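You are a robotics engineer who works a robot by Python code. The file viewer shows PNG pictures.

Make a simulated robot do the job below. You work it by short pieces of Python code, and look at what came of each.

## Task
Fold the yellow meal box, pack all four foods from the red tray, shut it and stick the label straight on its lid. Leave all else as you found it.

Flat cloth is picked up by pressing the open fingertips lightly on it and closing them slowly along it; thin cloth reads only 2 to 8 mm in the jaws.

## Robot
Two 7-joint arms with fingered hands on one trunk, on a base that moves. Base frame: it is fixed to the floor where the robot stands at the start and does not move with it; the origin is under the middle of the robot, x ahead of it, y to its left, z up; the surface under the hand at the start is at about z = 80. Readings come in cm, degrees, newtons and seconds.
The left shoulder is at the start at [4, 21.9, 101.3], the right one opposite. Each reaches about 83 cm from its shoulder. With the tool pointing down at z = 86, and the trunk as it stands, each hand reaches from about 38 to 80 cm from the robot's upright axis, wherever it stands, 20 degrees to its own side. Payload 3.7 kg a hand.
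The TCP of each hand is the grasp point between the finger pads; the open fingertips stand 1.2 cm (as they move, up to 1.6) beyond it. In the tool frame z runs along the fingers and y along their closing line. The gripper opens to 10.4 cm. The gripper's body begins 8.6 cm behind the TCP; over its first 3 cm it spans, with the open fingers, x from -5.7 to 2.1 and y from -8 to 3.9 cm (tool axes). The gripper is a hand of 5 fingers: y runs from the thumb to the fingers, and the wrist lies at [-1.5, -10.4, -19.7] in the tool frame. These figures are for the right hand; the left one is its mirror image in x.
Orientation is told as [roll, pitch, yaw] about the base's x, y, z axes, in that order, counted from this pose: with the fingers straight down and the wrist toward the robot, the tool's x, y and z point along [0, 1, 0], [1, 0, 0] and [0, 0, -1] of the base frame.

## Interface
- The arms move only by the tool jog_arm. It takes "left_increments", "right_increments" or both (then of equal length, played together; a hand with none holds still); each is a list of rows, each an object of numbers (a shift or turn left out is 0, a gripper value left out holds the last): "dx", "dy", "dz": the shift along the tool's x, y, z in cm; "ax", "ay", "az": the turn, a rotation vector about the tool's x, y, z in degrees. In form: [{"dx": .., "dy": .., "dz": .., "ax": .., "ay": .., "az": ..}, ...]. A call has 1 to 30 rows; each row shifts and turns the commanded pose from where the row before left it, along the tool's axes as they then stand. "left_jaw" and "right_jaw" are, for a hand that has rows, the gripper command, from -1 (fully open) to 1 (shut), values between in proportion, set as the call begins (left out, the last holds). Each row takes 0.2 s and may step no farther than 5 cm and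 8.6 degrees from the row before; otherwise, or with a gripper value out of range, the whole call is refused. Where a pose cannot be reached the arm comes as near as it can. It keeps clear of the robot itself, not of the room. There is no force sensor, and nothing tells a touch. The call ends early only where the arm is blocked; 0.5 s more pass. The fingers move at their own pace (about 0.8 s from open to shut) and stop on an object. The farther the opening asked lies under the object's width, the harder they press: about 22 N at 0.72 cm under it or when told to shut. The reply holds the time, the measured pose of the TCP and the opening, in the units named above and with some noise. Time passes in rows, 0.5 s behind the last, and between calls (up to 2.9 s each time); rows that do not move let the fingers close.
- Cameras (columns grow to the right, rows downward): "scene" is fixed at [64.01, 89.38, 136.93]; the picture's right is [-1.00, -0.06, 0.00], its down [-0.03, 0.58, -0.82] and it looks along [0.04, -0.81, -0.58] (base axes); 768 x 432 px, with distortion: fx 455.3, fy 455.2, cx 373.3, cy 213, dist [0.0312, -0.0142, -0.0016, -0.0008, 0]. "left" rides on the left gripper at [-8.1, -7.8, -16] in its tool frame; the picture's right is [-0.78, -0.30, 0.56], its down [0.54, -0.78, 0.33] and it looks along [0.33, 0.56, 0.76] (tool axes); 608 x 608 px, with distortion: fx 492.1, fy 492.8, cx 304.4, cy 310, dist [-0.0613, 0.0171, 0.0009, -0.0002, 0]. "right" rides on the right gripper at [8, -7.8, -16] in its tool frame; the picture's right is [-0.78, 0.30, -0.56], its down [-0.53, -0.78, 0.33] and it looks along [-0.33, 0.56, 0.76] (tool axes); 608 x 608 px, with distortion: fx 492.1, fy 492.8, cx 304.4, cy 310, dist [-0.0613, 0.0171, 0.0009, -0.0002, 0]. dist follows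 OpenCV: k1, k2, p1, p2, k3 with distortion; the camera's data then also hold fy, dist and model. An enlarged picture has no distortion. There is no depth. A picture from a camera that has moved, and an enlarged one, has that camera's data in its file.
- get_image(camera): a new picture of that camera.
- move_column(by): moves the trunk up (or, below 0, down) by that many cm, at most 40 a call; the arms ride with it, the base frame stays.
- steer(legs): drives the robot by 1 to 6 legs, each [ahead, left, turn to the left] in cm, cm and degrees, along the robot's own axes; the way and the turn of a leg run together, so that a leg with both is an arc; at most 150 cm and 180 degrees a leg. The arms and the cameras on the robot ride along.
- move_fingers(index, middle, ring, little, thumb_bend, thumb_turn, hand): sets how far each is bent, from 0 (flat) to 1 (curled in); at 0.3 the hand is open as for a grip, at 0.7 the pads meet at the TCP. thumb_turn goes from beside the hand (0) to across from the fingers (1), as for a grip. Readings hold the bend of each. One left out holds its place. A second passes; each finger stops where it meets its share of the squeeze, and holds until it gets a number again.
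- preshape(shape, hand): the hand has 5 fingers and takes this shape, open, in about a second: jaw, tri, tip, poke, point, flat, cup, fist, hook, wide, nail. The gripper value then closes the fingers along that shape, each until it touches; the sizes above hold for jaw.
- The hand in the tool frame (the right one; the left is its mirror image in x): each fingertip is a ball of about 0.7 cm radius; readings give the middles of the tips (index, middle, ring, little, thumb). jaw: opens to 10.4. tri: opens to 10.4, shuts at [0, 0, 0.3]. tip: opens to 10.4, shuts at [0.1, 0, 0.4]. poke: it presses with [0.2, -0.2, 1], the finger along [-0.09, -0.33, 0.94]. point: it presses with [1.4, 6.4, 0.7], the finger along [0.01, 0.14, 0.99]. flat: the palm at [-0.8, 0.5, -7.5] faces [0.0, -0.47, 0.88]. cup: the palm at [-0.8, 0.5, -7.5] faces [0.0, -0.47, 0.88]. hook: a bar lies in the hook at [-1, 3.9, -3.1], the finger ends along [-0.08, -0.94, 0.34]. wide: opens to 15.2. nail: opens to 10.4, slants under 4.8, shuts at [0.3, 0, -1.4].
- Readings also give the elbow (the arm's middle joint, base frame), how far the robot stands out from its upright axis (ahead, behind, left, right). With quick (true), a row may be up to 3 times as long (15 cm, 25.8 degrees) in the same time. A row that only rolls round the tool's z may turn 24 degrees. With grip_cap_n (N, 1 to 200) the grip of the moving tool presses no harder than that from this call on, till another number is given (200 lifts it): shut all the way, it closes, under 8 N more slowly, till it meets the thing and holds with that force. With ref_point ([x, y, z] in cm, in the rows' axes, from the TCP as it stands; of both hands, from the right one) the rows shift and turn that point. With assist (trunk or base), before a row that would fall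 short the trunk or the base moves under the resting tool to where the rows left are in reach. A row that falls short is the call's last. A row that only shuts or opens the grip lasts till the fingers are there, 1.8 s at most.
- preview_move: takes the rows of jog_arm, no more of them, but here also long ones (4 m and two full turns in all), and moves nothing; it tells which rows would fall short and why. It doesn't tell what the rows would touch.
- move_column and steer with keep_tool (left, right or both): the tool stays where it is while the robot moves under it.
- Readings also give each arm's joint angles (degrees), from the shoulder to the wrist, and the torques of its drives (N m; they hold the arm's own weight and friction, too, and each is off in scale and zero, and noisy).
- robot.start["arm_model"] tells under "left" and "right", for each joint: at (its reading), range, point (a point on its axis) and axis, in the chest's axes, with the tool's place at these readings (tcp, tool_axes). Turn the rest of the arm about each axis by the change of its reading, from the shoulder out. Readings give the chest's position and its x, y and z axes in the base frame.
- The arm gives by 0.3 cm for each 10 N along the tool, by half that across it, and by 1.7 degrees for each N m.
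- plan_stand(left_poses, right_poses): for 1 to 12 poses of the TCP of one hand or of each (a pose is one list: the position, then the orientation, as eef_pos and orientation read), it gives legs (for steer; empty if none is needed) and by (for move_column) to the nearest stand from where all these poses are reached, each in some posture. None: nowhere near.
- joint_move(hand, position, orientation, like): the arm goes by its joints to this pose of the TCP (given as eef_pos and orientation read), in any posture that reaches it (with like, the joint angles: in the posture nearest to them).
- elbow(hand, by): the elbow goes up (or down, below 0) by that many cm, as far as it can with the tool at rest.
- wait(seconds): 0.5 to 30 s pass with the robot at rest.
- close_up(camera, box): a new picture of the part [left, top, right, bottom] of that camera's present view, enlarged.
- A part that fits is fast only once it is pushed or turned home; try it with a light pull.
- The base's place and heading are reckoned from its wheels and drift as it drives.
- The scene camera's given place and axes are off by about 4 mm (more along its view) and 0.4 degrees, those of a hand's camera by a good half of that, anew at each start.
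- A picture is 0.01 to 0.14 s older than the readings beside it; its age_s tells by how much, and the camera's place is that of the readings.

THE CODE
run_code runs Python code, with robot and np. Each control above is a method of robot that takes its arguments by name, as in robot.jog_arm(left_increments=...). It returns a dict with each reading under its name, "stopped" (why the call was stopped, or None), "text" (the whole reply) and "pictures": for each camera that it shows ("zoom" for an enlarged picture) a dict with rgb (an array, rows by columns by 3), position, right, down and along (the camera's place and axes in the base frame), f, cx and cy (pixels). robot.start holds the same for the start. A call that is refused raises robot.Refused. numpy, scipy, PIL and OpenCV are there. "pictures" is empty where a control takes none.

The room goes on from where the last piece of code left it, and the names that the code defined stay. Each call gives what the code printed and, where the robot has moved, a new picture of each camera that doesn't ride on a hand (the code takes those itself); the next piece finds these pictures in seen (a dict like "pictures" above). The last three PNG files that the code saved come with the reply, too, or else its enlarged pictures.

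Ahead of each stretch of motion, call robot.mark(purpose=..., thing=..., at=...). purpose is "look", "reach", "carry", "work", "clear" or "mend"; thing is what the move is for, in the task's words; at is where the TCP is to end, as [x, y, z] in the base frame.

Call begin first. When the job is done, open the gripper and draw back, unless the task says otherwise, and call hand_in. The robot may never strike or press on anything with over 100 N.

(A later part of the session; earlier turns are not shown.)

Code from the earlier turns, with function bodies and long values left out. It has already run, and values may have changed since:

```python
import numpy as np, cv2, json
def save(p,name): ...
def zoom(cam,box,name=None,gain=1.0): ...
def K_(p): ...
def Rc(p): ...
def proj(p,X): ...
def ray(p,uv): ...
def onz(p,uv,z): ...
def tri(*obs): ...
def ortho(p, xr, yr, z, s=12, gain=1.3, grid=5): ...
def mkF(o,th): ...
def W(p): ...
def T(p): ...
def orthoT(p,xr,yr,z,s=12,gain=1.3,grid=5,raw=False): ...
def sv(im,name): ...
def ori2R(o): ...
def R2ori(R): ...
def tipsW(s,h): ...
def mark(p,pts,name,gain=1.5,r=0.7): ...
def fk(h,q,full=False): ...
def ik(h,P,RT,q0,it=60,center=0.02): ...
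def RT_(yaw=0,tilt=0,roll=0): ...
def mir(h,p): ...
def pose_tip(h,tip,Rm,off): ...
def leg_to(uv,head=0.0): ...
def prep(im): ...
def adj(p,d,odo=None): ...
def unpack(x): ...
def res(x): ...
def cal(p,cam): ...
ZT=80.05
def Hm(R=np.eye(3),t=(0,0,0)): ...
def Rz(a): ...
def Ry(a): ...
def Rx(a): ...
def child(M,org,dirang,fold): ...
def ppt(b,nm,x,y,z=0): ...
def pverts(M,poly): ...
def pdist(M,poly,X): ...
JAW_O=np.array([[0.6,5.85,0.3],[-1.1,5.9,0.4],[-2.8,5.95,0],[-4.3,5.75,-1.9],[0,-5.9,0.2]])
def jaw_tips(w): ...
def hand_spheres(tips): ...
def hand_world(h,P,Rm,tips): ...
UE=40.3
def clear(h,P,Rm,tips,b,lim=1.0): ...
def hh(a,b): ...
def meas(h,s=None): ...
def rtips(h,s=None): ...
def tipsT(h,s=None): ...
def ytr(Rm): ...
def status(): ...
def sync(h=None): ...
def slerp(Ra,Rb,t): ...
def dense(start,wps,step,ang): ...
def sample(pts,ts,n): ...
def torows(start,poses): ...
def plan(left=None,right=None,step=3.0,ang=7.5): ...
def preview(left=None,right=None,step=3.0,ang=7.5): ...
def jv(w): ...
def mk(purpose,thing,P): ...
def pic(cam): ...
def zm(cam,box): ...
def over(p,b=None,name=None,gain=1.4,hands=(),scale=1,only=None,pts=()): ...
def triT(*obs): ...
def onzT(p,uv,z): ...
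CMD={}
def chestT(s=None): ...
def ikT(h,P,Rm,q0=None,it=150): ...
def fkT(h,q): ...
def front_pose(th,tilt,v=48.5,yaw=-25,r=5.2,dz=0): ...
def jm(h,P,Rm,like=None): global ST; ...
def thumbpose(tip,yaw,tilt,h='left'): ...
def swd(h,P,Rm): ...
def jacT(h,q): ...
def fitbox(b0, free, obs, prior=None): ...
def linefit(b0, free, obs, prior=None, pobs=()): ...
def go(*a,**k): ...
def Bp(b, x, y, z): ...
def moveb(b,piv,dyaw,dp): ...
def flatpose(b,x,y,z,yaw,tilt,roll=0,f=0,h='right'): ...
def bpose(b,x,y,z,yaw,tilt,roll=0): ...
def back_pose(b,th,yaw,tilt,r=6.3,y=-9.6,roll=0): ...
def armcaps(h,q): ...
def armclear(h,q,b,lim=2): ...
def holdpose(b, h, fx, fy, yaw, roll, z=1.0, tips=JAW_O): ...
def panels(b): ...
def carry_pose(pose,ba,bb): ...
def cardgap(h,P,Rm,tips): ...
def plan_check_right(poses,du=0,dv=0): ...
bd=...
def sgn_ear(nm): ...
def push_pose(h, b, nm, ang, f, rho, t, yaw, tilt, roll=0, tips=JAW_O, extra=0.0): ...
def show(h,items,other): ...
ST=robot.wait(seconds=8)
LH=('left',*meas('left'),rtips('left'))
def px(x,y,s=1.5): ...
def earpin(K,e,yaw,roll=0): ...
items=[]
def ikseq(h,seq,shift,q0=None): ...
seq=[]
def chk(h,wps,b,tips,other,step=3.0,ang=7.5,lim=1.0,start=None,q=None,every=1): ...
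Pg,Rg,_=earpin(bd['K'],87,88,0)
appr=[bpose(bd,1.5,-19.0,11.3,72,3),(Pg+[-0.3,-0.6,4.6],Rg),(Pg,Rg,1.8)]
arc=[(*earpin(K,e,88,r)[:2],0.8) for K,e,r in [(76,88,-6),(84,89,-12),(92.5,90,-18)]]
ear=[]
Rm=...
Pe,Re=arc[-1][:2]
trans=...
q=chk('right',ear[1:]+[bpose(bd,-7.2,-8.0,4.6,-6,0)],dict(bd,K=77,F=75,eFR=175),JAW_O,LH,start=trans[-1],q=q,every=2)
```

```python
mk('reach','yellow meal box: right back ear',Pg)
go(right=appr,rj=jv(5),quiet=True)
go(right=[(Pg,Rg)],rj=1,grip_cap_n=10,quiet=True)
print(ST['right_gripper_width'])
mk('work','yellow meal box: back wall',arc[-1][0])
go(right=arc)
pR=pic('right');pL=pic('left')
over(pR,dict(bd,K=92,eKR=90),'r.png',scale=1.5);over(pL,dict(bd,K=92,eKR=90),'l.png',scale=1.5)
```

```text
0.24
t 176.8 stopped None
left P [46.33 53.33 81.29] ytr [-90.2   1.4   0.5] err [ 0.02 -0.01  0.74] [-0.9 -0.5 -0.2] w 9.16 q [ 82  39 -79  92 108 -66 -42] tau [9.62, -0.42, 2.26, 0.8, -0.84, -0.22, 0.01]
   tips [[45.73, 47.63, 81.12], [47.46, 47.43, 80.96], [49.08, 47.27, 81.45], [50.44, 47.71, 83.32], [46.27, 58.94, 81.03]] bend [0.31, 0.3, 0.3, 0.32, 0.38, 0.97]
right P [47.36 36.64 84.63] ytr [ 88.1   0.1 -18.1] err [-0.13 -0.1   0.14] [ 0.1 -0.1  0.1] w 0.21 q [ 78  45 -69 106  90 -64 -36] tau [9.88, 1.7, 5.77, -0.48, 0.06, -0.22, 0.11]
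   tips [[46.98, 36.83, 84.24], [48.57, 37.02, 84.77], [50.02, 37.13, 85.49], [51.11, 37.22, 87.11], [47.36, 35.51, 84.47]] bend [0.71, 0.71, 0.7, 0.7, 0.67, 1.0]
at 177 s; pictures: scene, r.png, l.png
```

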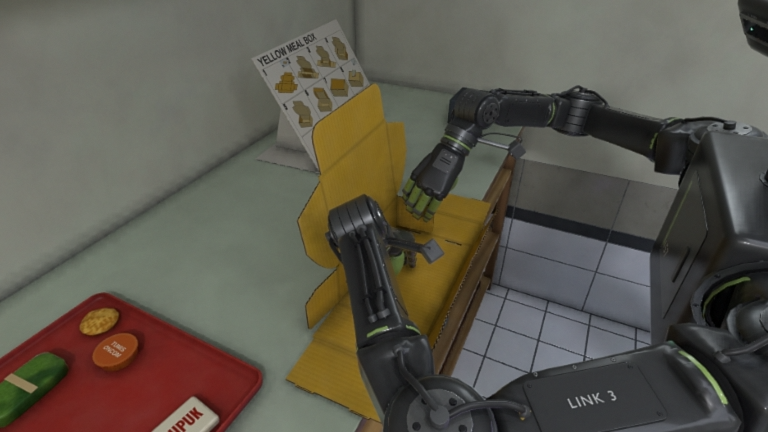

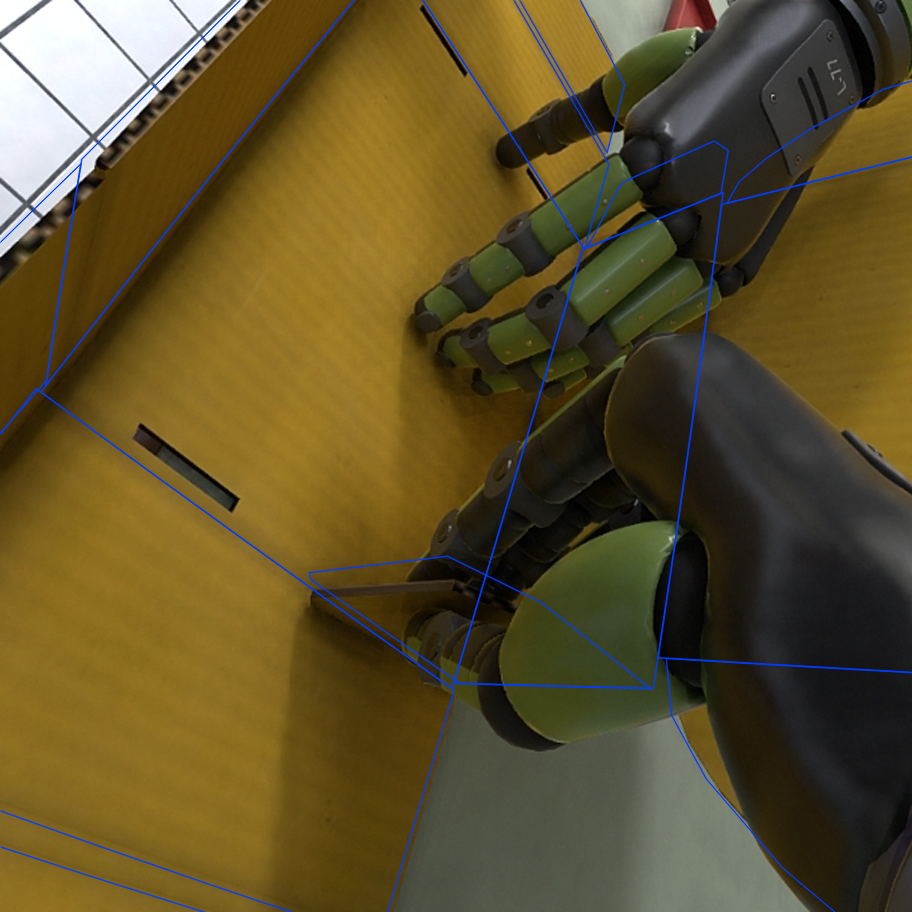

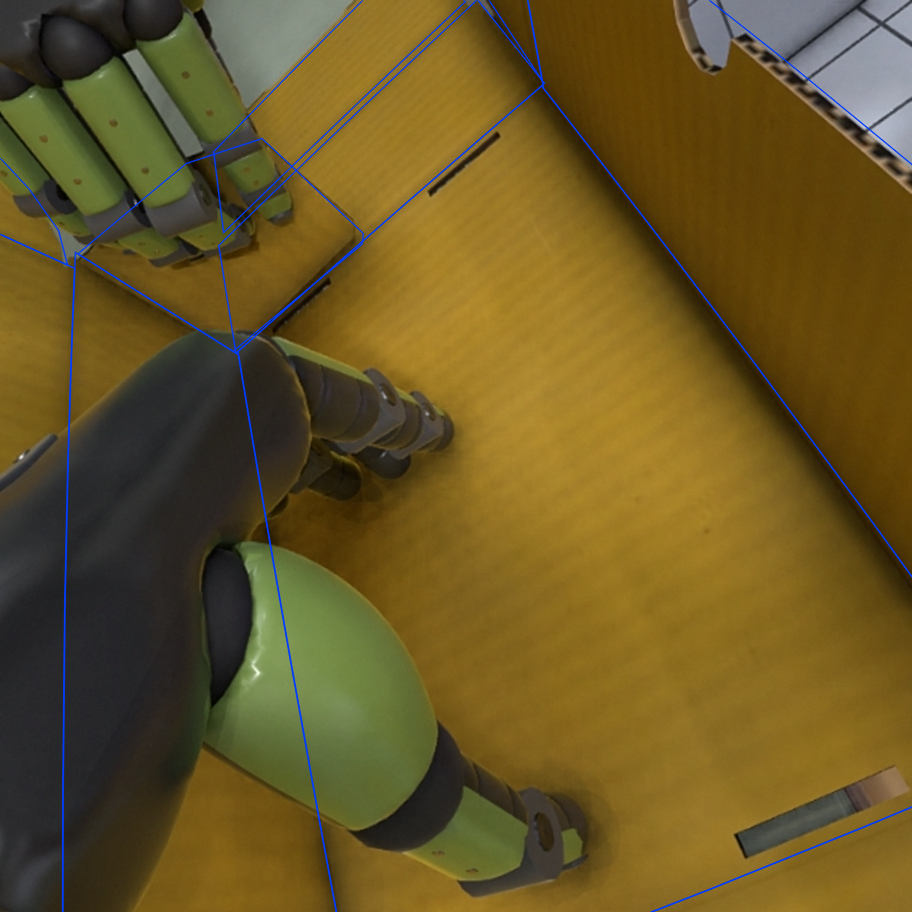

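```python
mk('reach','yellow meal box: right front ear',trans[-1][0])
go(right=[(Pe+[0,0,0.3],Re,0.3)]+trans,rj=-1,quiet=True)
pR0=pic('right');pL0=pic('left')
mk('work','yellow meal box: right front ear',ear[-1][0])
go(right=ear[1:],step=2.2)
pR=pic('right');pL=pic('left')
over(pL0,dict(bd,K=77,eKR=86),'l0.png',scale=1.5)
over(pR,dict(bd,K=77,eKR=86,eFR=140,F=70),'r.png',scale=1.5);over(pL,dict(bd,K=77,eKR=86,eFR=140,F=70),'l.png',scale=1.5)
```

```text
t 183.7 stopped None
left P [46.32 53.18 81.36] ytr [-90.3   1.3   0.5] err [ 0.01 -0.17  0.81] [-0.8 -0.5 -0.3] w 9.26 q [ 82  38 -79  92 108 -66 -42] tau [9.58, 1.29, 2.36, 0.59, -0.84, -0.38, -0.01]
   tips [[45.71, 47.47, 81.18], [47.29, 47.1, 81.1], [49.06, 47.1, 81.51], [50.42, 47.54, 83.38], [46.24, 58.79, 81.18]] bend [0.31, 0.3, 0.3, 0.32, 0.38, 0.97]
right P [34.22 39.61 85.14] ytr [-5.   0.4  0. ] err [ 0.14 -0.13  0.19] [-0.  -0.4 -0. ] w 9.84 q [  90   28  -82  137   60 -110  107] tau [9.04, -0.84, 5.14, -1.01, -0.47, -0.5, -0.17]
   tips [[40.31, 39.7, 85.01], [40.08, 37.99, 84.77], [39.9, 36.37, 85.12], [39.31, 34.87, 87.02], [28.36, 40.14, 84.91]] bend [0.29, 0.3, 0.3, 0.33, 0.34, 0.97]
at 184 s; pictures: scene, l0.png, r.png, l.png
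```

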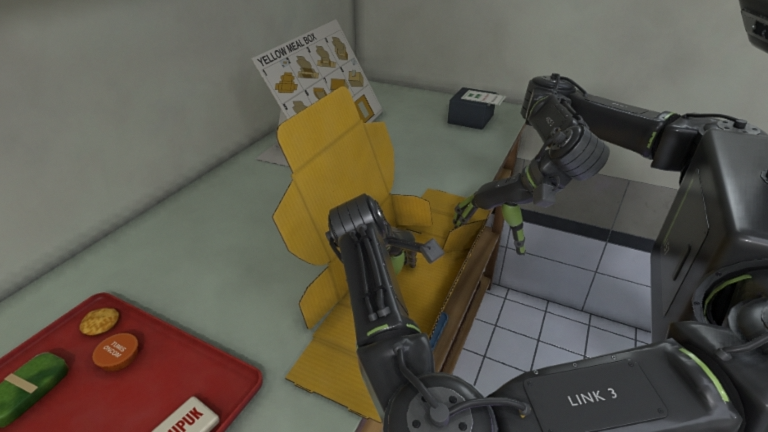

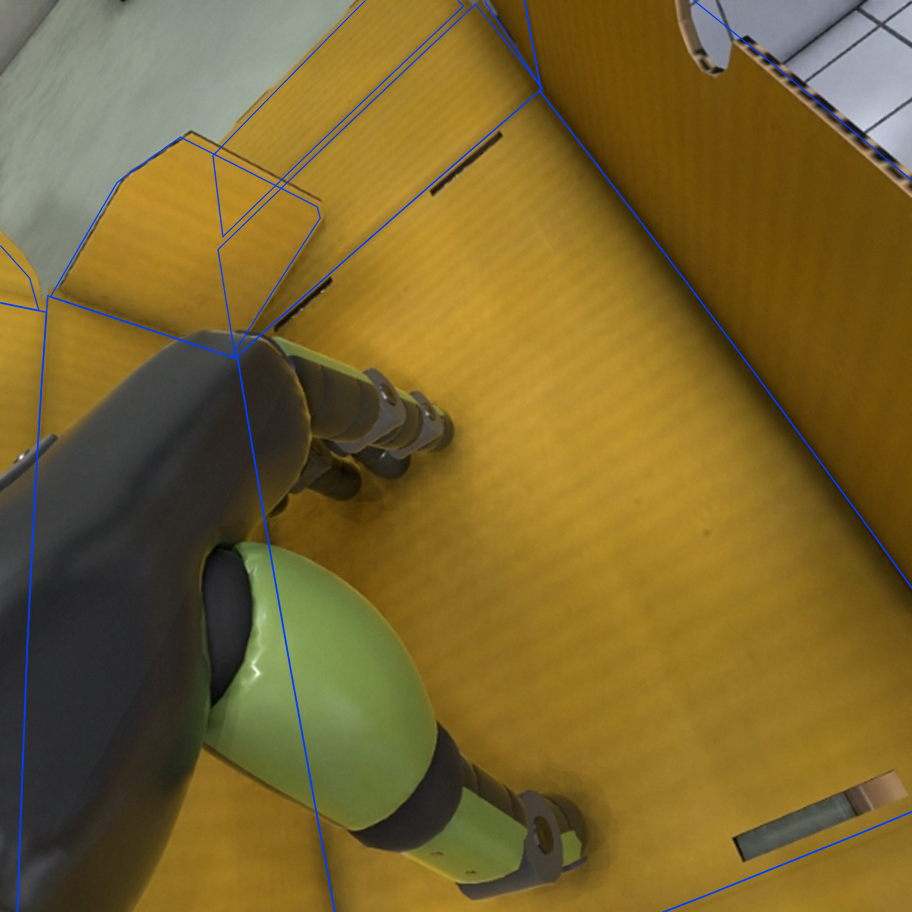

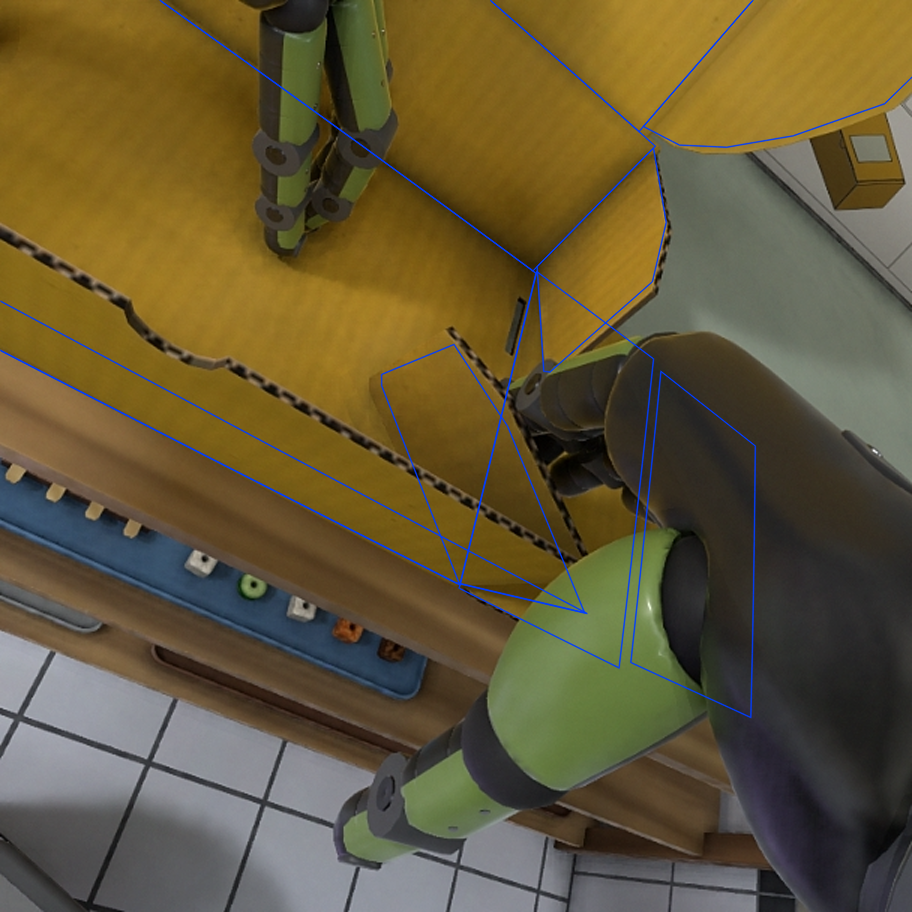

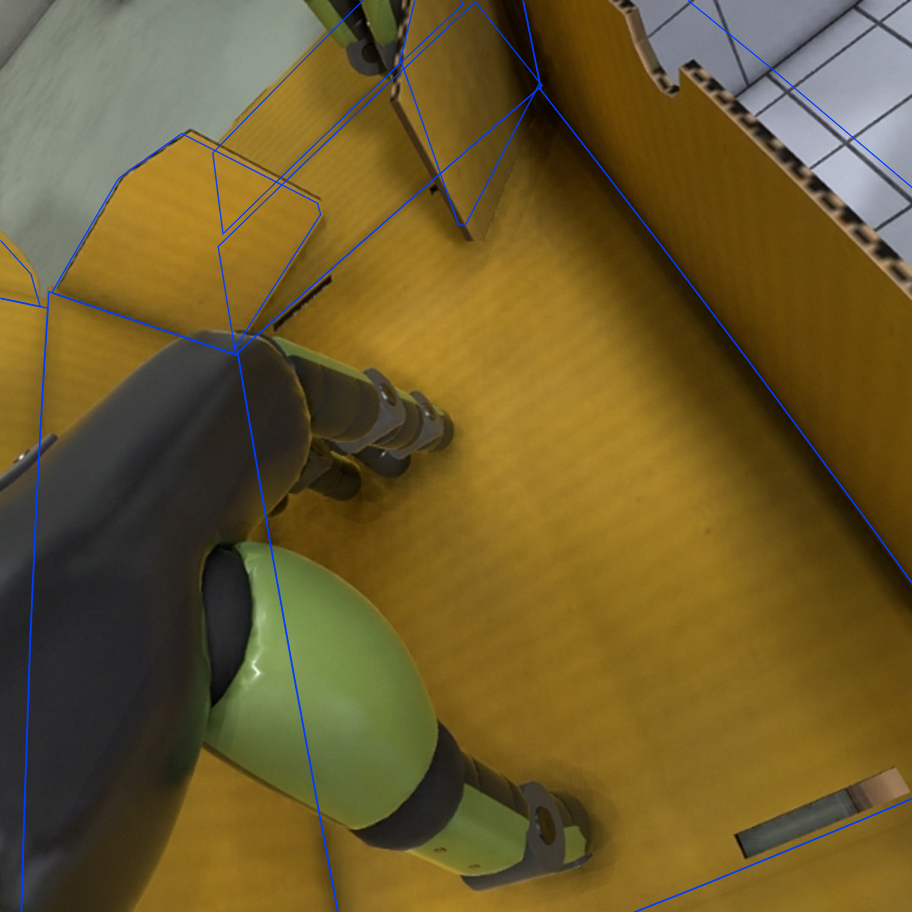

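```python
bd.update(K=77,eKR=85)
pp=bpose(bd,-7.15,-8.0,4.6,-6,0)
mk('work','yellow meal box: right front ear',pp[0])
go(right=[(*pp,1.4)],rj=jv(1.6))
pR=pic('right');pL=pic('left')
over(pR,dict(bd,eFR=165,F=93),'r.png',scale=1.5);over(pL,dict(bd,eFR=165,F=93),'l.png',scale=1.5)
```

```text
t 185.9 stopped None
left P [46.32 53.17 81.33] ytr [-90.3   1.2   0.4] err [ 0.02 -0.18  0.78] [-0.7 -0.4 -0.3] w 9.22 q [ 82  38 -79  92 108 -66 -42] tau [10.03, 0.74, 1.94, -0.09, -0.87, -0.51, 0.04]
   tips [[45.71, 47.47, 81.15], [47.29, 47.09, 81.05], [49.06, 47.09, 81.47], [50.43, 47.53, 83.34], [46.24, 58.79, 81.16]] bend [0.31, 0.3, 0.3, 0.32, 0.38, 0.97]
right P [38.17 40.65 84.81] ytr [-5.7  0.2 -0.2] err [-0.09 -0.13  0.16] [-0.2 -0.2  0.3] w 4.85 q [  96   28  -89  129   61 -100  104] tau [10.26, 0.52, 6.01, -1.48, -0.93, -0.71, -0.05]
   tips [[42.74, 40.8, 84.14], [40.06, 39.32, 84.62], [41.33, 37.63, 84.75], [41.19, 36.01, 85.95], [36.22, 40.77, 84.58]] bend [0.4, 0.61, 0.5, 0.5, 0.58, 1.0]
at 186 s; pictures: scene, r.png, l.png
```

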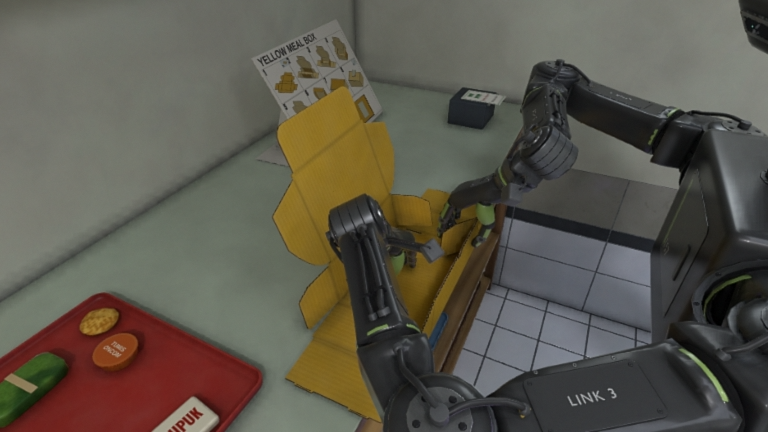

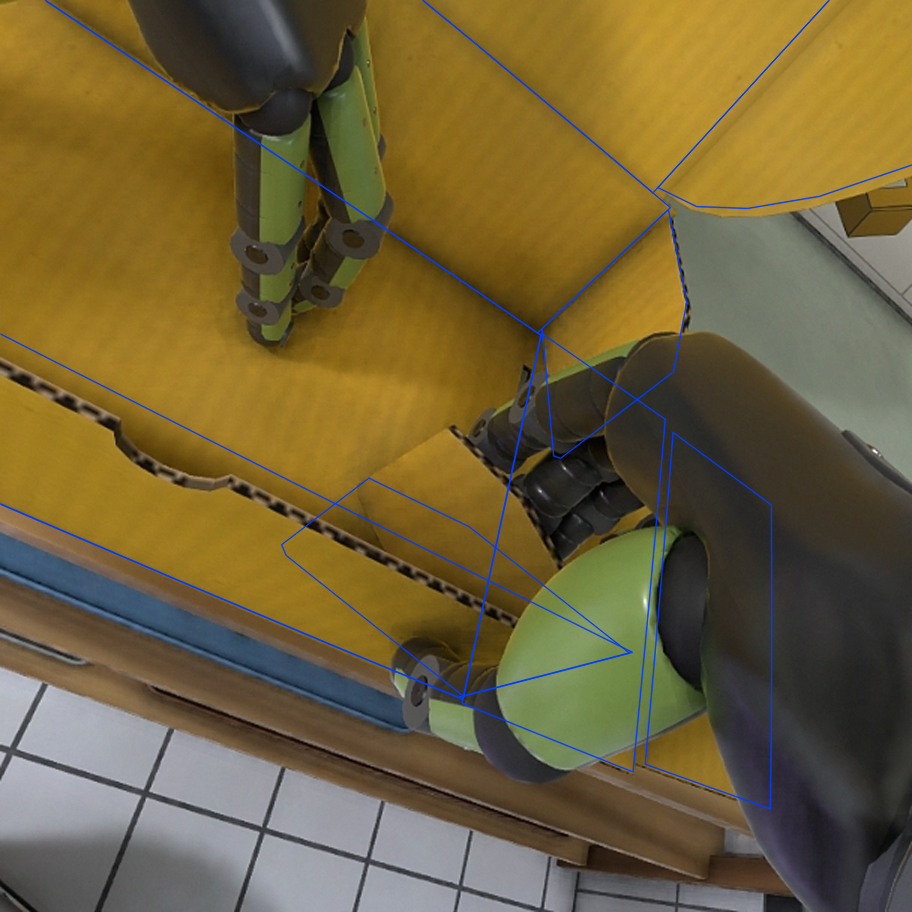

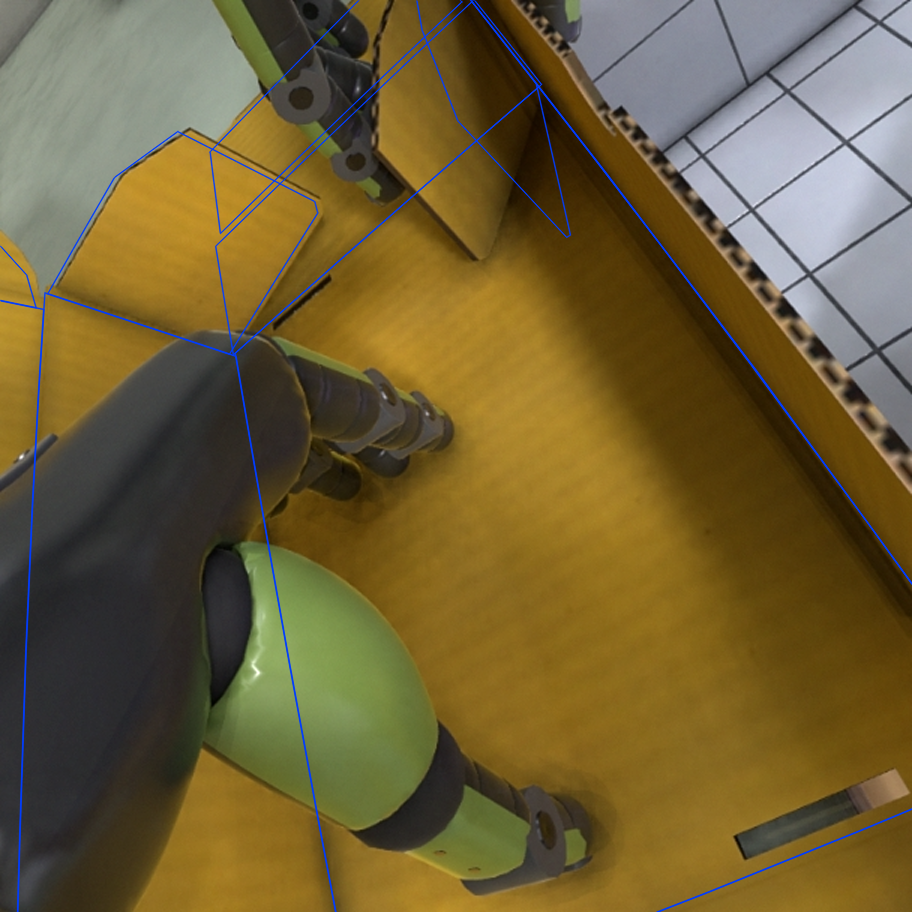

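```python
go(right=[(*pp,1.4)],rj=jv(1.2),grip_cap_n=200)
pR=pic('right');pL=pic('left')
over(pR,dict(bd,eFR=155,F=91),'r.png',scale=1.5);over(pL,dict(bd,eFR=155,F=91),'l.png',scale=1.5)
```

```text
t 188.8 stopped None
left P [46.29 53.16 81.35] ytr [-90.3   1.4   0.4] err [-0.02 -0.18  0.8 ] [-0.9 -0.4 -0.3] w 9.22 q [ 82  38 -79  92 108 -65 -42] tau [9.42, 1.84, 2.49, 0.33, -0.83, -0.54, -0.06]
   tips [[45.68, 47.46, 81.19], [47.41, 47.25, 81.1], [49.03, 47.09, 81.51], [50.4, 47.53, 83.38], [46.21, 58.78, 81.16]] bend [0.31, 0.3, 0.3, 0.32, 0.38, 0.97]
right P [38.11 40.78 84.71] ytr [-5.7  0.1 -0.2] err [-0.15 -0.01  0.06] [-0.2 -0.1  0.3] w 3.05 q [  96   28  -89  129   61 -100  104] tau [9.97, 0.6, 5.7, -2.07, -0.93, -0.74, -0.06]
   tips [[41.81, 41.01, 84.16], [39.41, 39.58, 84.35], [40.31, 37.76, 84.59], [40.34, 36.34, 85.89], [36.72, 40.88, 84.48]] bend [0.47, 0.65, 0.56, 0.56, 0.63, 1.0]
at 189 s; pictures: scene, r.png, l.png
```

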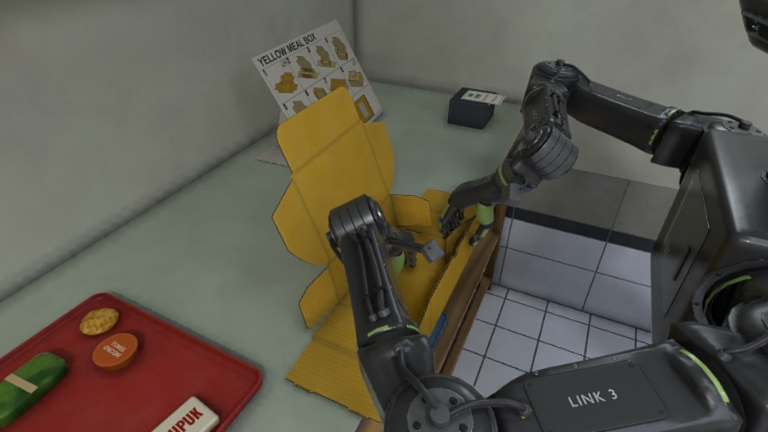

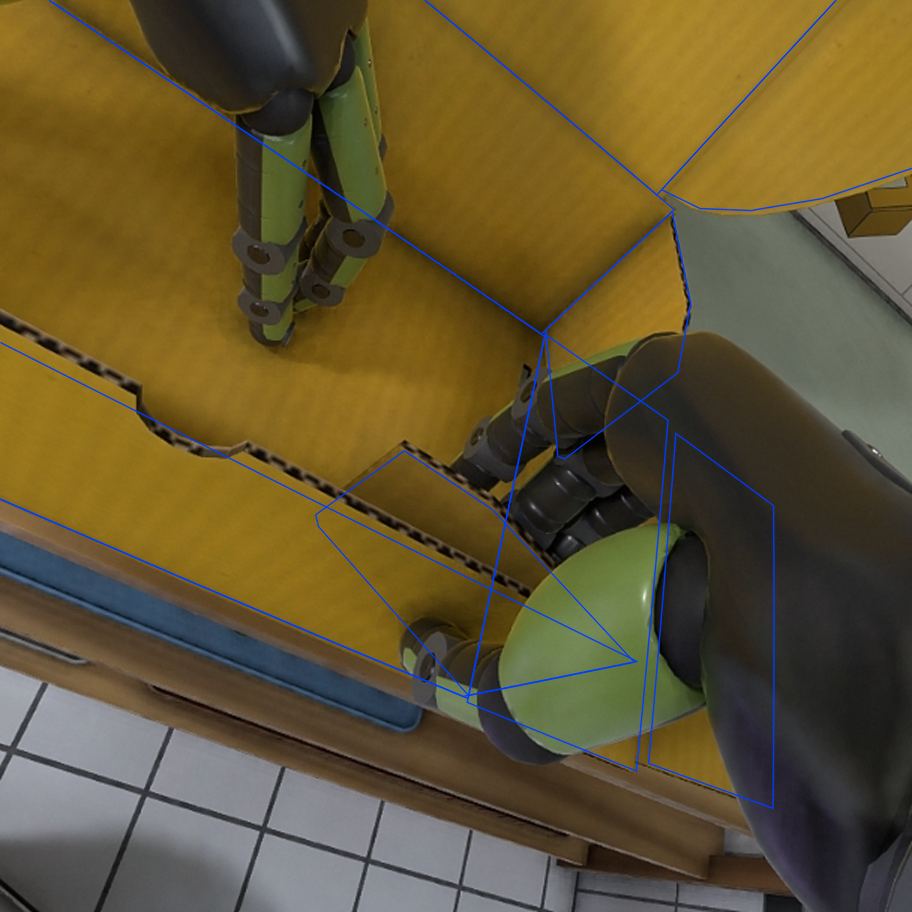

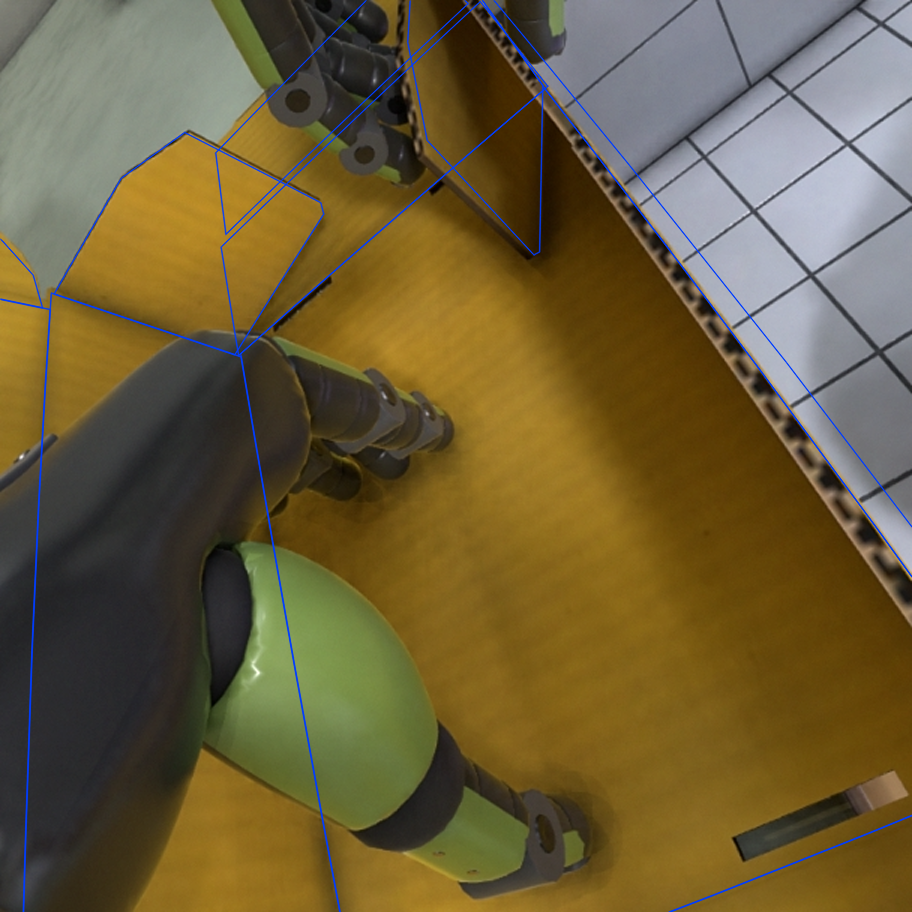

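```python
ST=robot.wait(seconds=5)
def contact(h,P,Rm,tips,b,names):
    X,r,N=hand_world(h,P,Rm,tips); best=None; PN=panels(b)
    for nm in names:
        M,poly=PN[nm]; d=pdist(M,poly,X)-r;i=d.argmin()
        if best is None or d[i]<best[0]:
            g=np.array([(pdist(M,poly,X[i:i+1]+e*0.01)[0]-pdist(M,poly,X[i:i+1]-e*0.01)[0])/0.02 for e in np.eye(3)])
            best=(float(d[i]),nm,N[i],-g,(X[i]-M[:3,3])@M[:3,:3])
    return best
def tabd(h,P,Rm,tips):
    X,r,N=hand_world(h,P,Rm,tips)
    return float((np.where(X[:,0]>UE,X[:,2]-ZT,np.hypot(UE-X[:,0],np.maximum(X[:,2]-ZT,0)))-r).min())
res=[]
for yaw in [30,45,60,75,90]:
  for tilt in [15,25,35,45]:
    for roll in [0,-15,-30,-45]:
        Rm=RT_(yaw,tilt,roll)
        P=Bp(bd,-12,-24,-9)-Rm@JAW_O[1]
        # advance till 0.45 from table face
        X,r,N=hand_world('right',P,Rm,JAW_O); low=np.array([n.endswith(('tip','_d','_m')) for n in N])
        P[0]+=UE-0.45-(X[low,0]+r[low]).max()
        c=contact('right',P,Rm,JAW_O,bd,['iR','oR'])
        if c[0]<0.3: continue
        for k in range(200):
            c=contact('right',P,Rm,JAW_O,bd,['iR','oR'])
            if c[0]<0.02: break
            P[2]+=0.08
        q=np.array([80,60,-70,130,80,-70,20.])
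        for f in np.linspace(0.2,1,5): q,e=ikT('right',(1-f)*Bp(bd,-12,-22,4)+f*P,slerp(RT_(45,0),Rm,f),q)
        print((yaw,tilt,roll),c[2],np.round(c[3],2),np.round(P-Bp(bd,0,0,0),1),swd('right',P,Rm),np.round(q).astype(int),round(e,1))
```

```text
2.3
(30, 15, -30) little_p [0.95 0.03 0.31] [-12.1 -26.6  -8.9] 21.4 [ 13  75 -58 142 -14 -62  46] 4.4
(30, 15, -45) little_m [0.89 0.03 0.45] [-11.7 -26.9  -7.9] 21.2 [  6  65 -56 142 -27 -72  31] 4.3
(30, 25, 0) little_p [0.36 0.01 0.93] [-12.3 -25.8  -8.7] 25.7 [ 27  90 -73 138 -33 -25  98] 0.0
(30, 25, -15) little_m [0.36 0.01 0.93] [-12.  -26.3  -8.6] 23.8 [ 15  86 -63 142 -30 -38  78] 0.0
(30, 25, -30) little_m [0.95 0.03 0.3 ] [-11.5 -26.9  -8.4] 22.9 [  8  81 -59 142 -33 -49  62] 1.6
(30, 25, -45) little_m [0.62 0.02 0.78] [-11.  -27.4  -7.9] 22.9 [  5  75 -59 142 -40 -58  47] 1.5
(30, 35, 0) little_m [0.44 0.01 0.9 ] [-11.9 -25.6  -8.1] 27.2 [ 26  89 -79 135 -67 -31 126] 0.0
(30, 35, -15) little_m [0.97 0.03 0.22] [-11.4 -26.3  -8.4] 26.2 [ 12  87 -67 137 -60 -37 103] 0.0
(30, 35, -30) little_m [0.58 0.02 0.81] [-10.8 -27.   -8.5] 25.9 [  8  83 -65 138 -58 -44  83] 0.0
(30, 35, -45) little_d [0.36 0.01 0.93] [-10.3 -27.7  -7.8] 25.6 [  7  80 -65 138 -59 -50  66] 0.0
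(30, 45, 0) little_m [0.18 0.01 0.98] [-11.3 -25.3  -7.7] 29.4 [ 25  86 -83 130 -86 -41 140] 0.0
(30, 45, -15) little_m [0.56 0.02 0.83] [-10.7 -26.2  -8.5] 29.5 [ 18  84 -77 130 -84 -42 122] 0.0
(30, 45, -30) little_m [0.98 0.03 0.19] [-10.1 -27.1  -8.3] 29.2 [ 15  83 -74 131 -82 -44 104] 0.0
(30, 45, -45) little_d [0.63 0.02 0.77] [ -9.4 -27.9  -8. ] 29.3 [ 12  82 -72 131 -81 -46  88] 0.0
(45, 15, 0) little_p [0.09 0.1  0.99] [-12.9 -27.3  -8.5] 28.4 [ 47  92 -81 132  63 -13   4] 0.0
(45, 15, -15) little_p [0.09 0.   1.  ] [-12.2 -27.6  -9.2] 25.9 [ 31  90 -70 138   7 -21  45] 0.0
(45, 15, -30) little_p [0.95 0.03 0.31] [-11.5 -27.8  -8.9] 23.9 [ 19  87 -62 142 -14 -35  48] 0.0
(45, 15, -45) little_m [0.26 0.01 0.96] [-11.  -28.1  -7.5] 22.5 [ 11  83 -60 142 -28 -48  41] 2.4
(45, 25, 0) little_p [-0.    0.07  1.  ] [-12.4 -27.1  -8.8] 30.0 [ 43  92 -85 129  60   4   2] 0.0
(45, 25, -15) little_p [0.57 0.02 0.82] [-11.6 -27.5  -9.5] 28.4 [ 41  91 -86 132 -53 -14  99] 0.0
(45, 25, -30) little_m [0.76 0.03 0.64] [-10.9 -28.   -8.8] 26.6 [ 24  90 -73 136 -49 -26  79] 0.0
(45, 25, -45) little_m [0.65 0.02 0.76] [-10.2 -28.4  -7.9] 25.7 [ 13  87 -65 138 -53 -36  65] 0.0
(45, 35, 0) little_p [0.33 0.74 0.59] [-11.9 -26.8  -8.7] 32.0 [ 41  91 -89 125  59  20   0] 0.0
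(45, 35, -15) little_m [0.37 0.01 0.93] [-11.  -27.4  -9. ] 30.9 [  67   90 -117  127 -101  -22  144] 0.0
(45, 35, -30) little_m [0.28 0.01 0.96] [-10.2 -28.   -8.6] 29.9 [ 37  90 -89 129 -89 -27 116] 0.0
(45, 35, -45) little_m [0.95 0.03 0.32] [ -9.4 -28.6  -7.9] 29.4 [ 22  88 -77 130 -84 -33  95] 0.0
(45, 45, 0) little_m [0.07 0.61 0.79] [-11.2 -26.4  -8.2] 34.1 [  49   88 -102  120   58   35   -2] 0.0
(45, 45, -15) little_m [0.74 0.02 0.67] [-10.4 -27.1  -9. ] 34.1 [  72   86 -128  120   65   38  -24] 0.0
(45, 45, -30) little_m [0.54 0.02 0.84] [ -9.5 -27.9  -8.8] 33.8 [  44   86  -99  121 -113  -37  138] 0.0
(45, 45, -45) little_d [0.31 0.01 0.95] [ -8.5 -28.6  -8.1] 33.5 [  36   86  -91  121 -110  -38  121] 0.0
(60, 15, 0) little_p [-0. -0.  1.] [-12.6 -28.5  -8.5] 32.8 [ 50  90 -79 123 123 -24 -63] 0.0
(60, 15, -15) little_p [0.5  0.02 0.87] [-11.6 -28.6  -9.3] 30.2 [ 46  91 -81 129  92 -11 -47] 0.0
(60, 15, -30) little_p [0.78 0.03 0.63] [-10.6 -28.8  -9.2] 28.1 [ 47  91 -87 133  -5 -10  35] 0.0
(60, 15, -45) little_m [0.32 0.01 0.95] [ -9.9 -29.   -7.5] 26.2 [ 22  91 -68 137 -40 -22  55] 0.0
(60, 25, 0) little_p [-0. -0.  1.] [-12.2 -28.2  -8.8] 34.7 [  35   90  -72  119  162  -23 -104] 0.1
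(60, 25, -15) little_p [0.26 0.01 0.97] [-11.1 -28.5  -9.7] 33.0 [  64   91 -103  122  162  -13 -131] 4.2
(60, 25, -30) little_m [0.41 0.01 0.91] [-10.  -28.8  -9. ] 31.3 [ 49  91 -92 126  53  10 -25] 0.0
(60, 25, -45) little_m [0.53 0.02 0.85] [ -9.1 -29.1  -8. ] 30.2 [ 45  91 -92 129 -94 -18 107] 0.0
(60, 35, 0) little_p [-0.    0.67  0.75] [-11.8 -27.8  -8.9] 36.8 [ -30   74    0  114  152  -34 -101] 0.0
(60, 35, -15) little_p [0.52 0.02 0.86] [-10.6 -28.3  -9.8] 36.2 [ -32   70    1  115  150  -29 -116] 0.0
(60, 35, -30) little_m [0.63 0.02 0.77] [ -9.3 -28.7  -9.2] 35.1 [ 33  88 -79 118  35  26  -9] 0.0
(60, 35, -45) little_m [0.65 0.02 0.76] [ -8.3 -29.1  -8.3] 34.4 [  56   88 -105  119   50   28  -38] 0.0
(60, 45, 0) little_m [-0.    0.55  0.83] [-11.3 -27.3  -8.2] 38.8 [ -27   61    2  109  149  -44 -103] 0.0
(60, 45, -15) little_m [0.1 0.  1. ] [-10.  -27.8  -9.3] 39.0 [ -26   58    3  108  146  -43 -117] 0.0
(60, 45, -30) little_m [0.7  0.02 0.71] [ -8.6 -28.4  -9.4] 39.0 [ -26   54    4  108  143  -43 -130] 0.0
(60, 45, -45) little_m [0.71 0.02 0.7 ] [ -7.5 -28.8  -8.5] 38.6 [ 26  84 -74 109  32  40 -21] 0.0
(75, 15, 0) little_p [-0.    0.32  0.95] [-11.9 -29.3  -8.8] 37.3 [ 49  84 -74 112 133 -42 -80] 0.0
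(75, 15, -15) little_p [0.32 0.01 0.95] [-10.7 -29.4  -9.7] 35.0 [ 47  87 -78 118 132 -27 -93] 0.0
(75, 15, -30) little_p [0.68 0.02 0.73] [ -9.6 -29.5  -9.3] 32.9 [  46   90  -81  123  140  -14 -115] 0.0
(75, 15, -45) little_m [0.24 0.01 0.97] [ -8.6 -29.6  -7.5] 31.0 [ 38  92 -77 127  33   7 -22] 0.0
(75, 25, 0) little_p [-0.    0.37  0.93] [-11.6 -29.   -8.8] 39.4 [  43   84  -73  107  152  -43 -100] 0.0
(75, 25, -15) little_p [0.12 0.   0.99] [-10.4 -29.2  -9.8] 37.9 [  42   86  -76  111  159  -33 -121] 0.0
(75, 25, -30) little_p [0.72 0.02 0.69] [ -9.  -29.4  -9.7] 36.7 [  -9   84  -26  114  161  -27 -139] 0.0
(75, 25, -45) little_m [0.28 0.01 0.96] [ -7.8 -29.5  -8.1] 35.3 [ -31   70    4  117  139  -28 -136] 0.0
(75, 35, 0) little_p [-0.    0.26  0.96] [-11.3 -28.6  -9. ] 41.7 [  17   80  -48  102  162  -50 -111] 0.0
(75, 35, -15) little_p [-0. -0.  1.] [-10.  -28.8 -10. ] 41.1 [   3   78  -35  103  161  -45 -127] 0.0
(75, 35, -30) little_p [0.73 0.02 0.68] [ -8.4 -29.  -10. ] 40.5 [ -15   67   -9  105  145  -46 -130] 0.0
(75, 35, -45) little_m [0.71 0.02 0.71] [ -7.5 -29.3  -8.3] 39.3 [ -21   61    2  108  139  -46 -139] 0.0
(75, 45, 0) little_m [-0.    0.08  1.  ] [-11.1 -28.   -8.4] 43.6 [  -7   65  -14   97  151  -61 -105] 0.0
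(75, 45, -15) little_p [-0.    0.75  0.66] [ -9.6 -28.3  -9.7] 44.0 [  -9   60  -10   96  146  -62 -117] 0.0
(75, 45, -30) little_p [0.66 0.38 0.65] [ -7.9 -28.6 -10. ] 44.2 [ -10   52   -2   95  137  -65 -126] 0.0
(75, 45, -45) little_tip [0.72 0.02 0.69] [ -8.2 -28.8  -7.3] 41.9 [ -15   49    7  101  134  -65 -136] 0.0
(90, 15, 0) little_p [-0.    0.52  0.85] [-11.  -29.8  -9. ] 41.5 [ 49  77 -68 102 132 -60 -88] 0.0
(90, 15, -15) little_p [-0.    0.51  0.86] [ -9.6 -29.8 -10. ] 39.7 [  46   80  -70  107  135  -47 -104] 0.0
(90, 15, -30) little_p [0.68 0.5  0.54] [ -8.3 -29.8 -10. ] 38.1 [  43   84  -72  111  144  -35 -125] 0.0
(90, 15, -45) little_m [0.47 0.02 0.88] [ -7.5 -29.8  -7.5] 36.0 [  33   88  -66  116  162  -27 -155] 0.0
(90, 25, 0) little_p [-0. -0.  1.] [-11.  -29.5  -8.9] 43.7 [  43   76  -66   96  144  -63 -100] 0.0
(90, 25, -15) little_p [-0. -0.  1.] [ -9.3 -29.5  -9.8] 42.7 [  40   78  -66   99  148  -54 -117] 0.0
(90, 25, -30) little_p [0.3  0.01 0.95] [ -7.9 -29.5 -10.1] 41.9 [  35   80  -65  101  156  -47 -138] 0.0
(90, 25, -45) little_tip [0.5  0.02 0.87] [ -8.2 -29.5  -6.6] 38.8 [  -4   84  -25  109  161  -42 -155] 0.0
(90, 35, 0) little_p [-0. -0.  1.] [-11.  -29.1  -9.1] 46.0 [  36   73  -62   90  154  -68 -109] 0.0
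(90, 35, -15) little_p [-0. -0.  1.] [ -9.2 -29.1 -10. ] 45.8 [  33   73  -60   91  156  -64 -125] 0.0
(90, 35, -30) little_p [0.64 0.02 0.77] [ -8.1 -29.1 -10. ] 45.1 [  29   75  -58   93  161  -59 -143] 0.0
(90, 35, -45) thumb_tip [-0.    0.97 -0.25] [ -8.8 -29.1   4.1] 38.1 [  76   92  -94  110  162  -55 -148] 3.6
(90, 45, 0) little_p [-0.    0.34  0.94] [-11.  -28.5  -9. ] 48.1 [  29   68  -55   84  160  -75 -114] 0.0
(90, 45, -15) little_p [-0.    0.32  0.95] [ -9.  -28.5 -10. ] 48.7 [  24   66  -48   82  157  -75 -127] 0.0
(90, 45, -30) little_m [0.83 0.03 0.56] [ -8.5 -28.5  -9.2] 47.6 [  13   64  -33   85  152  -75 -137] 0.0
(90, 45, -45) thumb_tip [-0.    1.   -0.06] [ -9.4 -28.5   3.5] 40.9 [  -5   67    1  104  151  -72 -132] 0.0
at 196 s; pictures: scene
```

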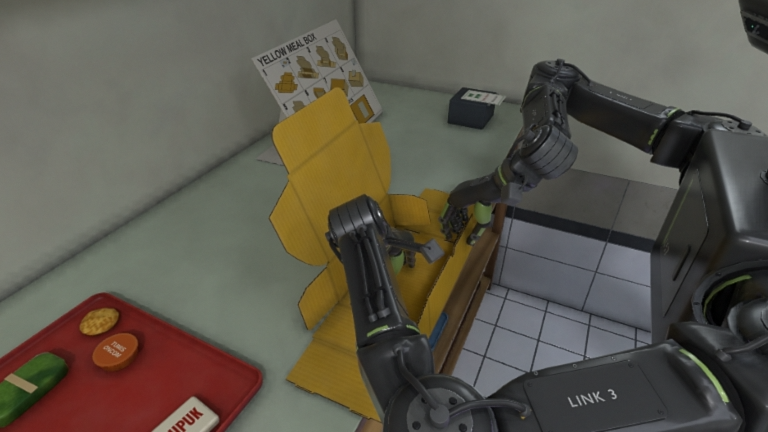

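```python
bd.update(F=82,eFR=88)
def tp(h,x,y,z,yaw,tilt,roll,tips,f):   # fingertip f at box (x,y,z)
    Rm=RT_(bd['yaw']+yaw,tilt,roll); return Bp(bd,x,y,z)-Rm@mir(h,tips[f]),Rm
def boxtips(h,pose,tips): return np.round((pose[0]+mir(h,tips)@pose[1].T-Bp(bd,0,0,0))@Rz(bd['yaw']),1).tolist()
rel=[(*bpose(bd,-5.4,-8.6,4.7,-5,0),1.0),(*bpose(bd,-5.8,-12,5.0,2,0),2.0),bpose(bd,-7.0,-18,6.0,20,3)]
pre=tp('right',-6.6,-33.0,4.0,78,45,-6,JAW_O,3)
ins=tp('right',-6.3,-26.9,-2.6,78,45,-6,JAW_O,3)
print('pre',boxtips('right',pre,JAW_O),clear('right',*pre,JAW_O,bd,3))
for f in np.linspace(0,1,7):
    P=pre[0]*(1-f)+ins[0]*f; print(round(f,2),clear('right',P,ins[1],JAW_O,bd,2))
print('ins',boxtips('right',ins,JAW_O))
mid=[bpose(bd,-9,-28,7.0,52,18,-2)]
q=chk('right',rel,dict(bd,F=88,eFR=175),jaw_tips(7),LH)
q=chk('right',mid+[pre,ins],bd,JAW_O,LH,start=rel[-1],q=q,every=2)
W5=jaw_tips(5.3)
lift=[tp('right',-6.2,-26.5,0.0,78,45,-6,JAW_O,3),tp('right',-6.0,-25.0,2.5,80,45,-5,JAW_O,2),tp('right',-5.0,-23.7,6.0,84,45,-3,JAW_O,2),tp('right',-3.5,-21.2,9.6,88,45,0,JAW_O,2)]
for p_ in lift: print(boxtips('right',p_,JAW_O),round(tabd('right',*p_,JAW_O),1))
overp=[tp('right',-1.0,-16.4,11.9,90,45,0,W5,1),tp('right',0.3,-11.4,11.8,90,45,0,W5,1),tp('right',-0.8,-13.1,6.0,90,45,0,W5,4)]
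for p_ in overp: print(boxtips('right',p_,W5),round(tabd('right',*p_,W5),1))
rot=[tp('right',-0.8,-13.1,z,90,t,0,W5,4) for t,z in [(30,5.9),(15,5.7),(5,5.3)]]
preview(right=rel+mid+[pre,ins]+lift+overp+rot)
```

```text
pre [[-10.9, -30.4, 2.0], [-9.2, -30.7, 2.2], [-7.6, -31.3, 2.6], [-6.6, -33.0, 4.0], [-11.2, -38.9, -6.1]] {'iR': ('middle_tip', 2.6), 'table': ('ring_tip', 2.9)}
0.0 {}
0.17 {'iR': ('middle_tip', 1.3)}
0.33 {'iR': ('ring_tip', -0.0), 'table': ('little_tip', 1.6)}
0.5 {'iR': ('ring_d', -0.5), 'table': ('little_tip', 0.8)}
0.67 {'iR': ('ring_m', -0.2), 'table': ('little_tip', 0.6)}
0.83 {'iR': ('little_m', -0.4), 'table': ('little_tip', 0.5)}
1.0 {'iR': ('little_m', -0.3), 'table': ('little_tip', 0.5)}
ins [[-10.6, -24.3, -4.6], [-8.9, -24.6, -4.4], [-7.3, -25.2, -4.0], [-6.3, -26.9, -2.6], [-10.9, -32.8, -12.7]]
0 [-6.3 -8.3  4.6] [-6  0  0] 30.7 [ 99  28 -93 127  61 -96 104] 0.0 {'F': ('thumb_m', 0.6)} {} 6.2
1 [-5.5 -8.6  4.7] [-5  0  0] 31.3 [101  29 -95 126  62 -93 103] 0.0 {'F': ('thumb_m', -0.2), 'eFR': ('thumb_m', 0.2)} {} 6.2
2 [ -5.6 -10.    4.8] [-2  0  0] 30.3 [102  33 -96 128  62 -89  99] 0.0 {'F': ('thumb_m', -0.1), 'eFR': ('thumb_m', 0.1)} {} 7.4
3 [ -5.8 -11.7   5. ] [1 0 0] 29.2 [103  38 -97 131  62 -86  94] 0.0 {'F': ('thumb_m', 0.1), 'eFR': ('thumb_m', 0.2)} {} 8.8
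4 [ -6.1 -13.8   5.3] [7 1 0] 27.8 [103  45 -96 134  61 -81  85] 0.0 {} {} 10.6
5 [ -6.6 -15.9   5.6] [14  2  0] 26.6 [102  53 -95 136  61 -76  75] 0.0 {} {} 12.4
6 [ -7. -18.   6.] [20  3  0] 26.0 [100  60 -93 137  63 -70  63] 0.0 {} {} 14.2
0 [ -7.4 -20.1   6.2] [27  6  0] 25.3 [ 98  69 -91 139  65 -62  50] 0.0 {} {} 15.2
2 [ -8.2 -24.3   6.6] [40 13  0] 26.5 [ 92  85 -87 136  81 -45  16] 0.0 {} {} 18.8
4 [ -9.1 -28.3   6.6] [53 19 -2] 30.2 [ 87  95 -87 129 115 -38 -32] 0.0 {} {} 22.6
6 [ -9.8 -31.    3.2] [63 30 -2] 35.3 [ 86  97 -99 117 152 -41 -83] 0.0 {} {} 25.1
8 [-10.4 -33.6  -0.2] [73 40 -4] 41.9 [  72   91  -97  100  162  -60 -116] 6.1 {} {} 28.0
10 [-10.7 -32.8  -4.1] [78 45 -6] 44.9 [ -9  61   3  93 144 -75 -99] 0.0 {'iR': ('ring_tip', -0.1)} {} 27.6
12 [-10.5 -28.8  -8.4] [78 45 -6] 44.7 [ -7  48   4  94 130 -77 -95] 0.0 {'iR': ('little_m', -0.3), 'table': ('little_tip', 0.5)} {} 24.2
[[-10.5, -23.9, -2.0], [-8.8, -24.2, -1.8], [-7.2, -24.8, -1.4], [-6.2, -26.5, 0.0], [-10.8, -32.4, -10.1]] 0.4
[[-9.3, -24.3, 1.9], [-7.6, -24.5, 2.0], [-6.0, -25.0, 2.5], [-4.9, -26.7, 3.8], [-9.4, -32.8, -6.2]] 2.0
[[-8.3, -23.2, 5.5], [-6.6, -23.3, 5.6], [-5.0, -23.7, 6.0], [-3.7, -25.3, 7.3], [-8.2, -31.6, -2.7]] 2.3
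[[-6.9, -20.9, 9.3], [-5.2, -20.9, 9.3], [-3.5, -21.2, 9.6], [-2.1, -22.7, 10.8], [-6.6, -29.3, 1.1]] 1.1
[[-2.7, -16.5, 11.9], [-1.0, -16.4, 11.9], [0.7, -16.6, 12.2], [2.2, -17.7, 13.3], [-2.1, -21.3, 7.2]] 6.5
[[-1.4, -11.5, 11.8], [0.3, -11.4, 11.8], [2.0, -11.6, 12.1], [3.5, -12.7, 13.2], [-0.8, -16.3, 7.1]] 6.4
[[-1.4, -8.3, 10.7], [0.3, -8.2, 10.7], [2.0, -8.5, 11.0], [3.5, -9.6, 12.1], [-0.8, -13.1, 6.0]] 5.2
rows 36 right hand would fall short: row 14, 15, 16, 17, 18, 19, 20, 21, 22, 23, 24, 25, 26, 27, 28 (row 14: joint 3, 5 at its end (1 is at the shoulder); short by 3.7 cm and 10.0 degrees; another posture of the arm reaches the last pose; with assist the robot looks for a place from which the rows are in reach)
right fingertips at the last pose, as now bent (base frame): [[56.9, 21.4, 85.8], [57.6, 18.6, 85.6], [59.4, 18.5, 86.0], [60.7, 18.1, 87.3], [55.9, 17.4, 85.6]]
at 198 s; pictures: scene
```

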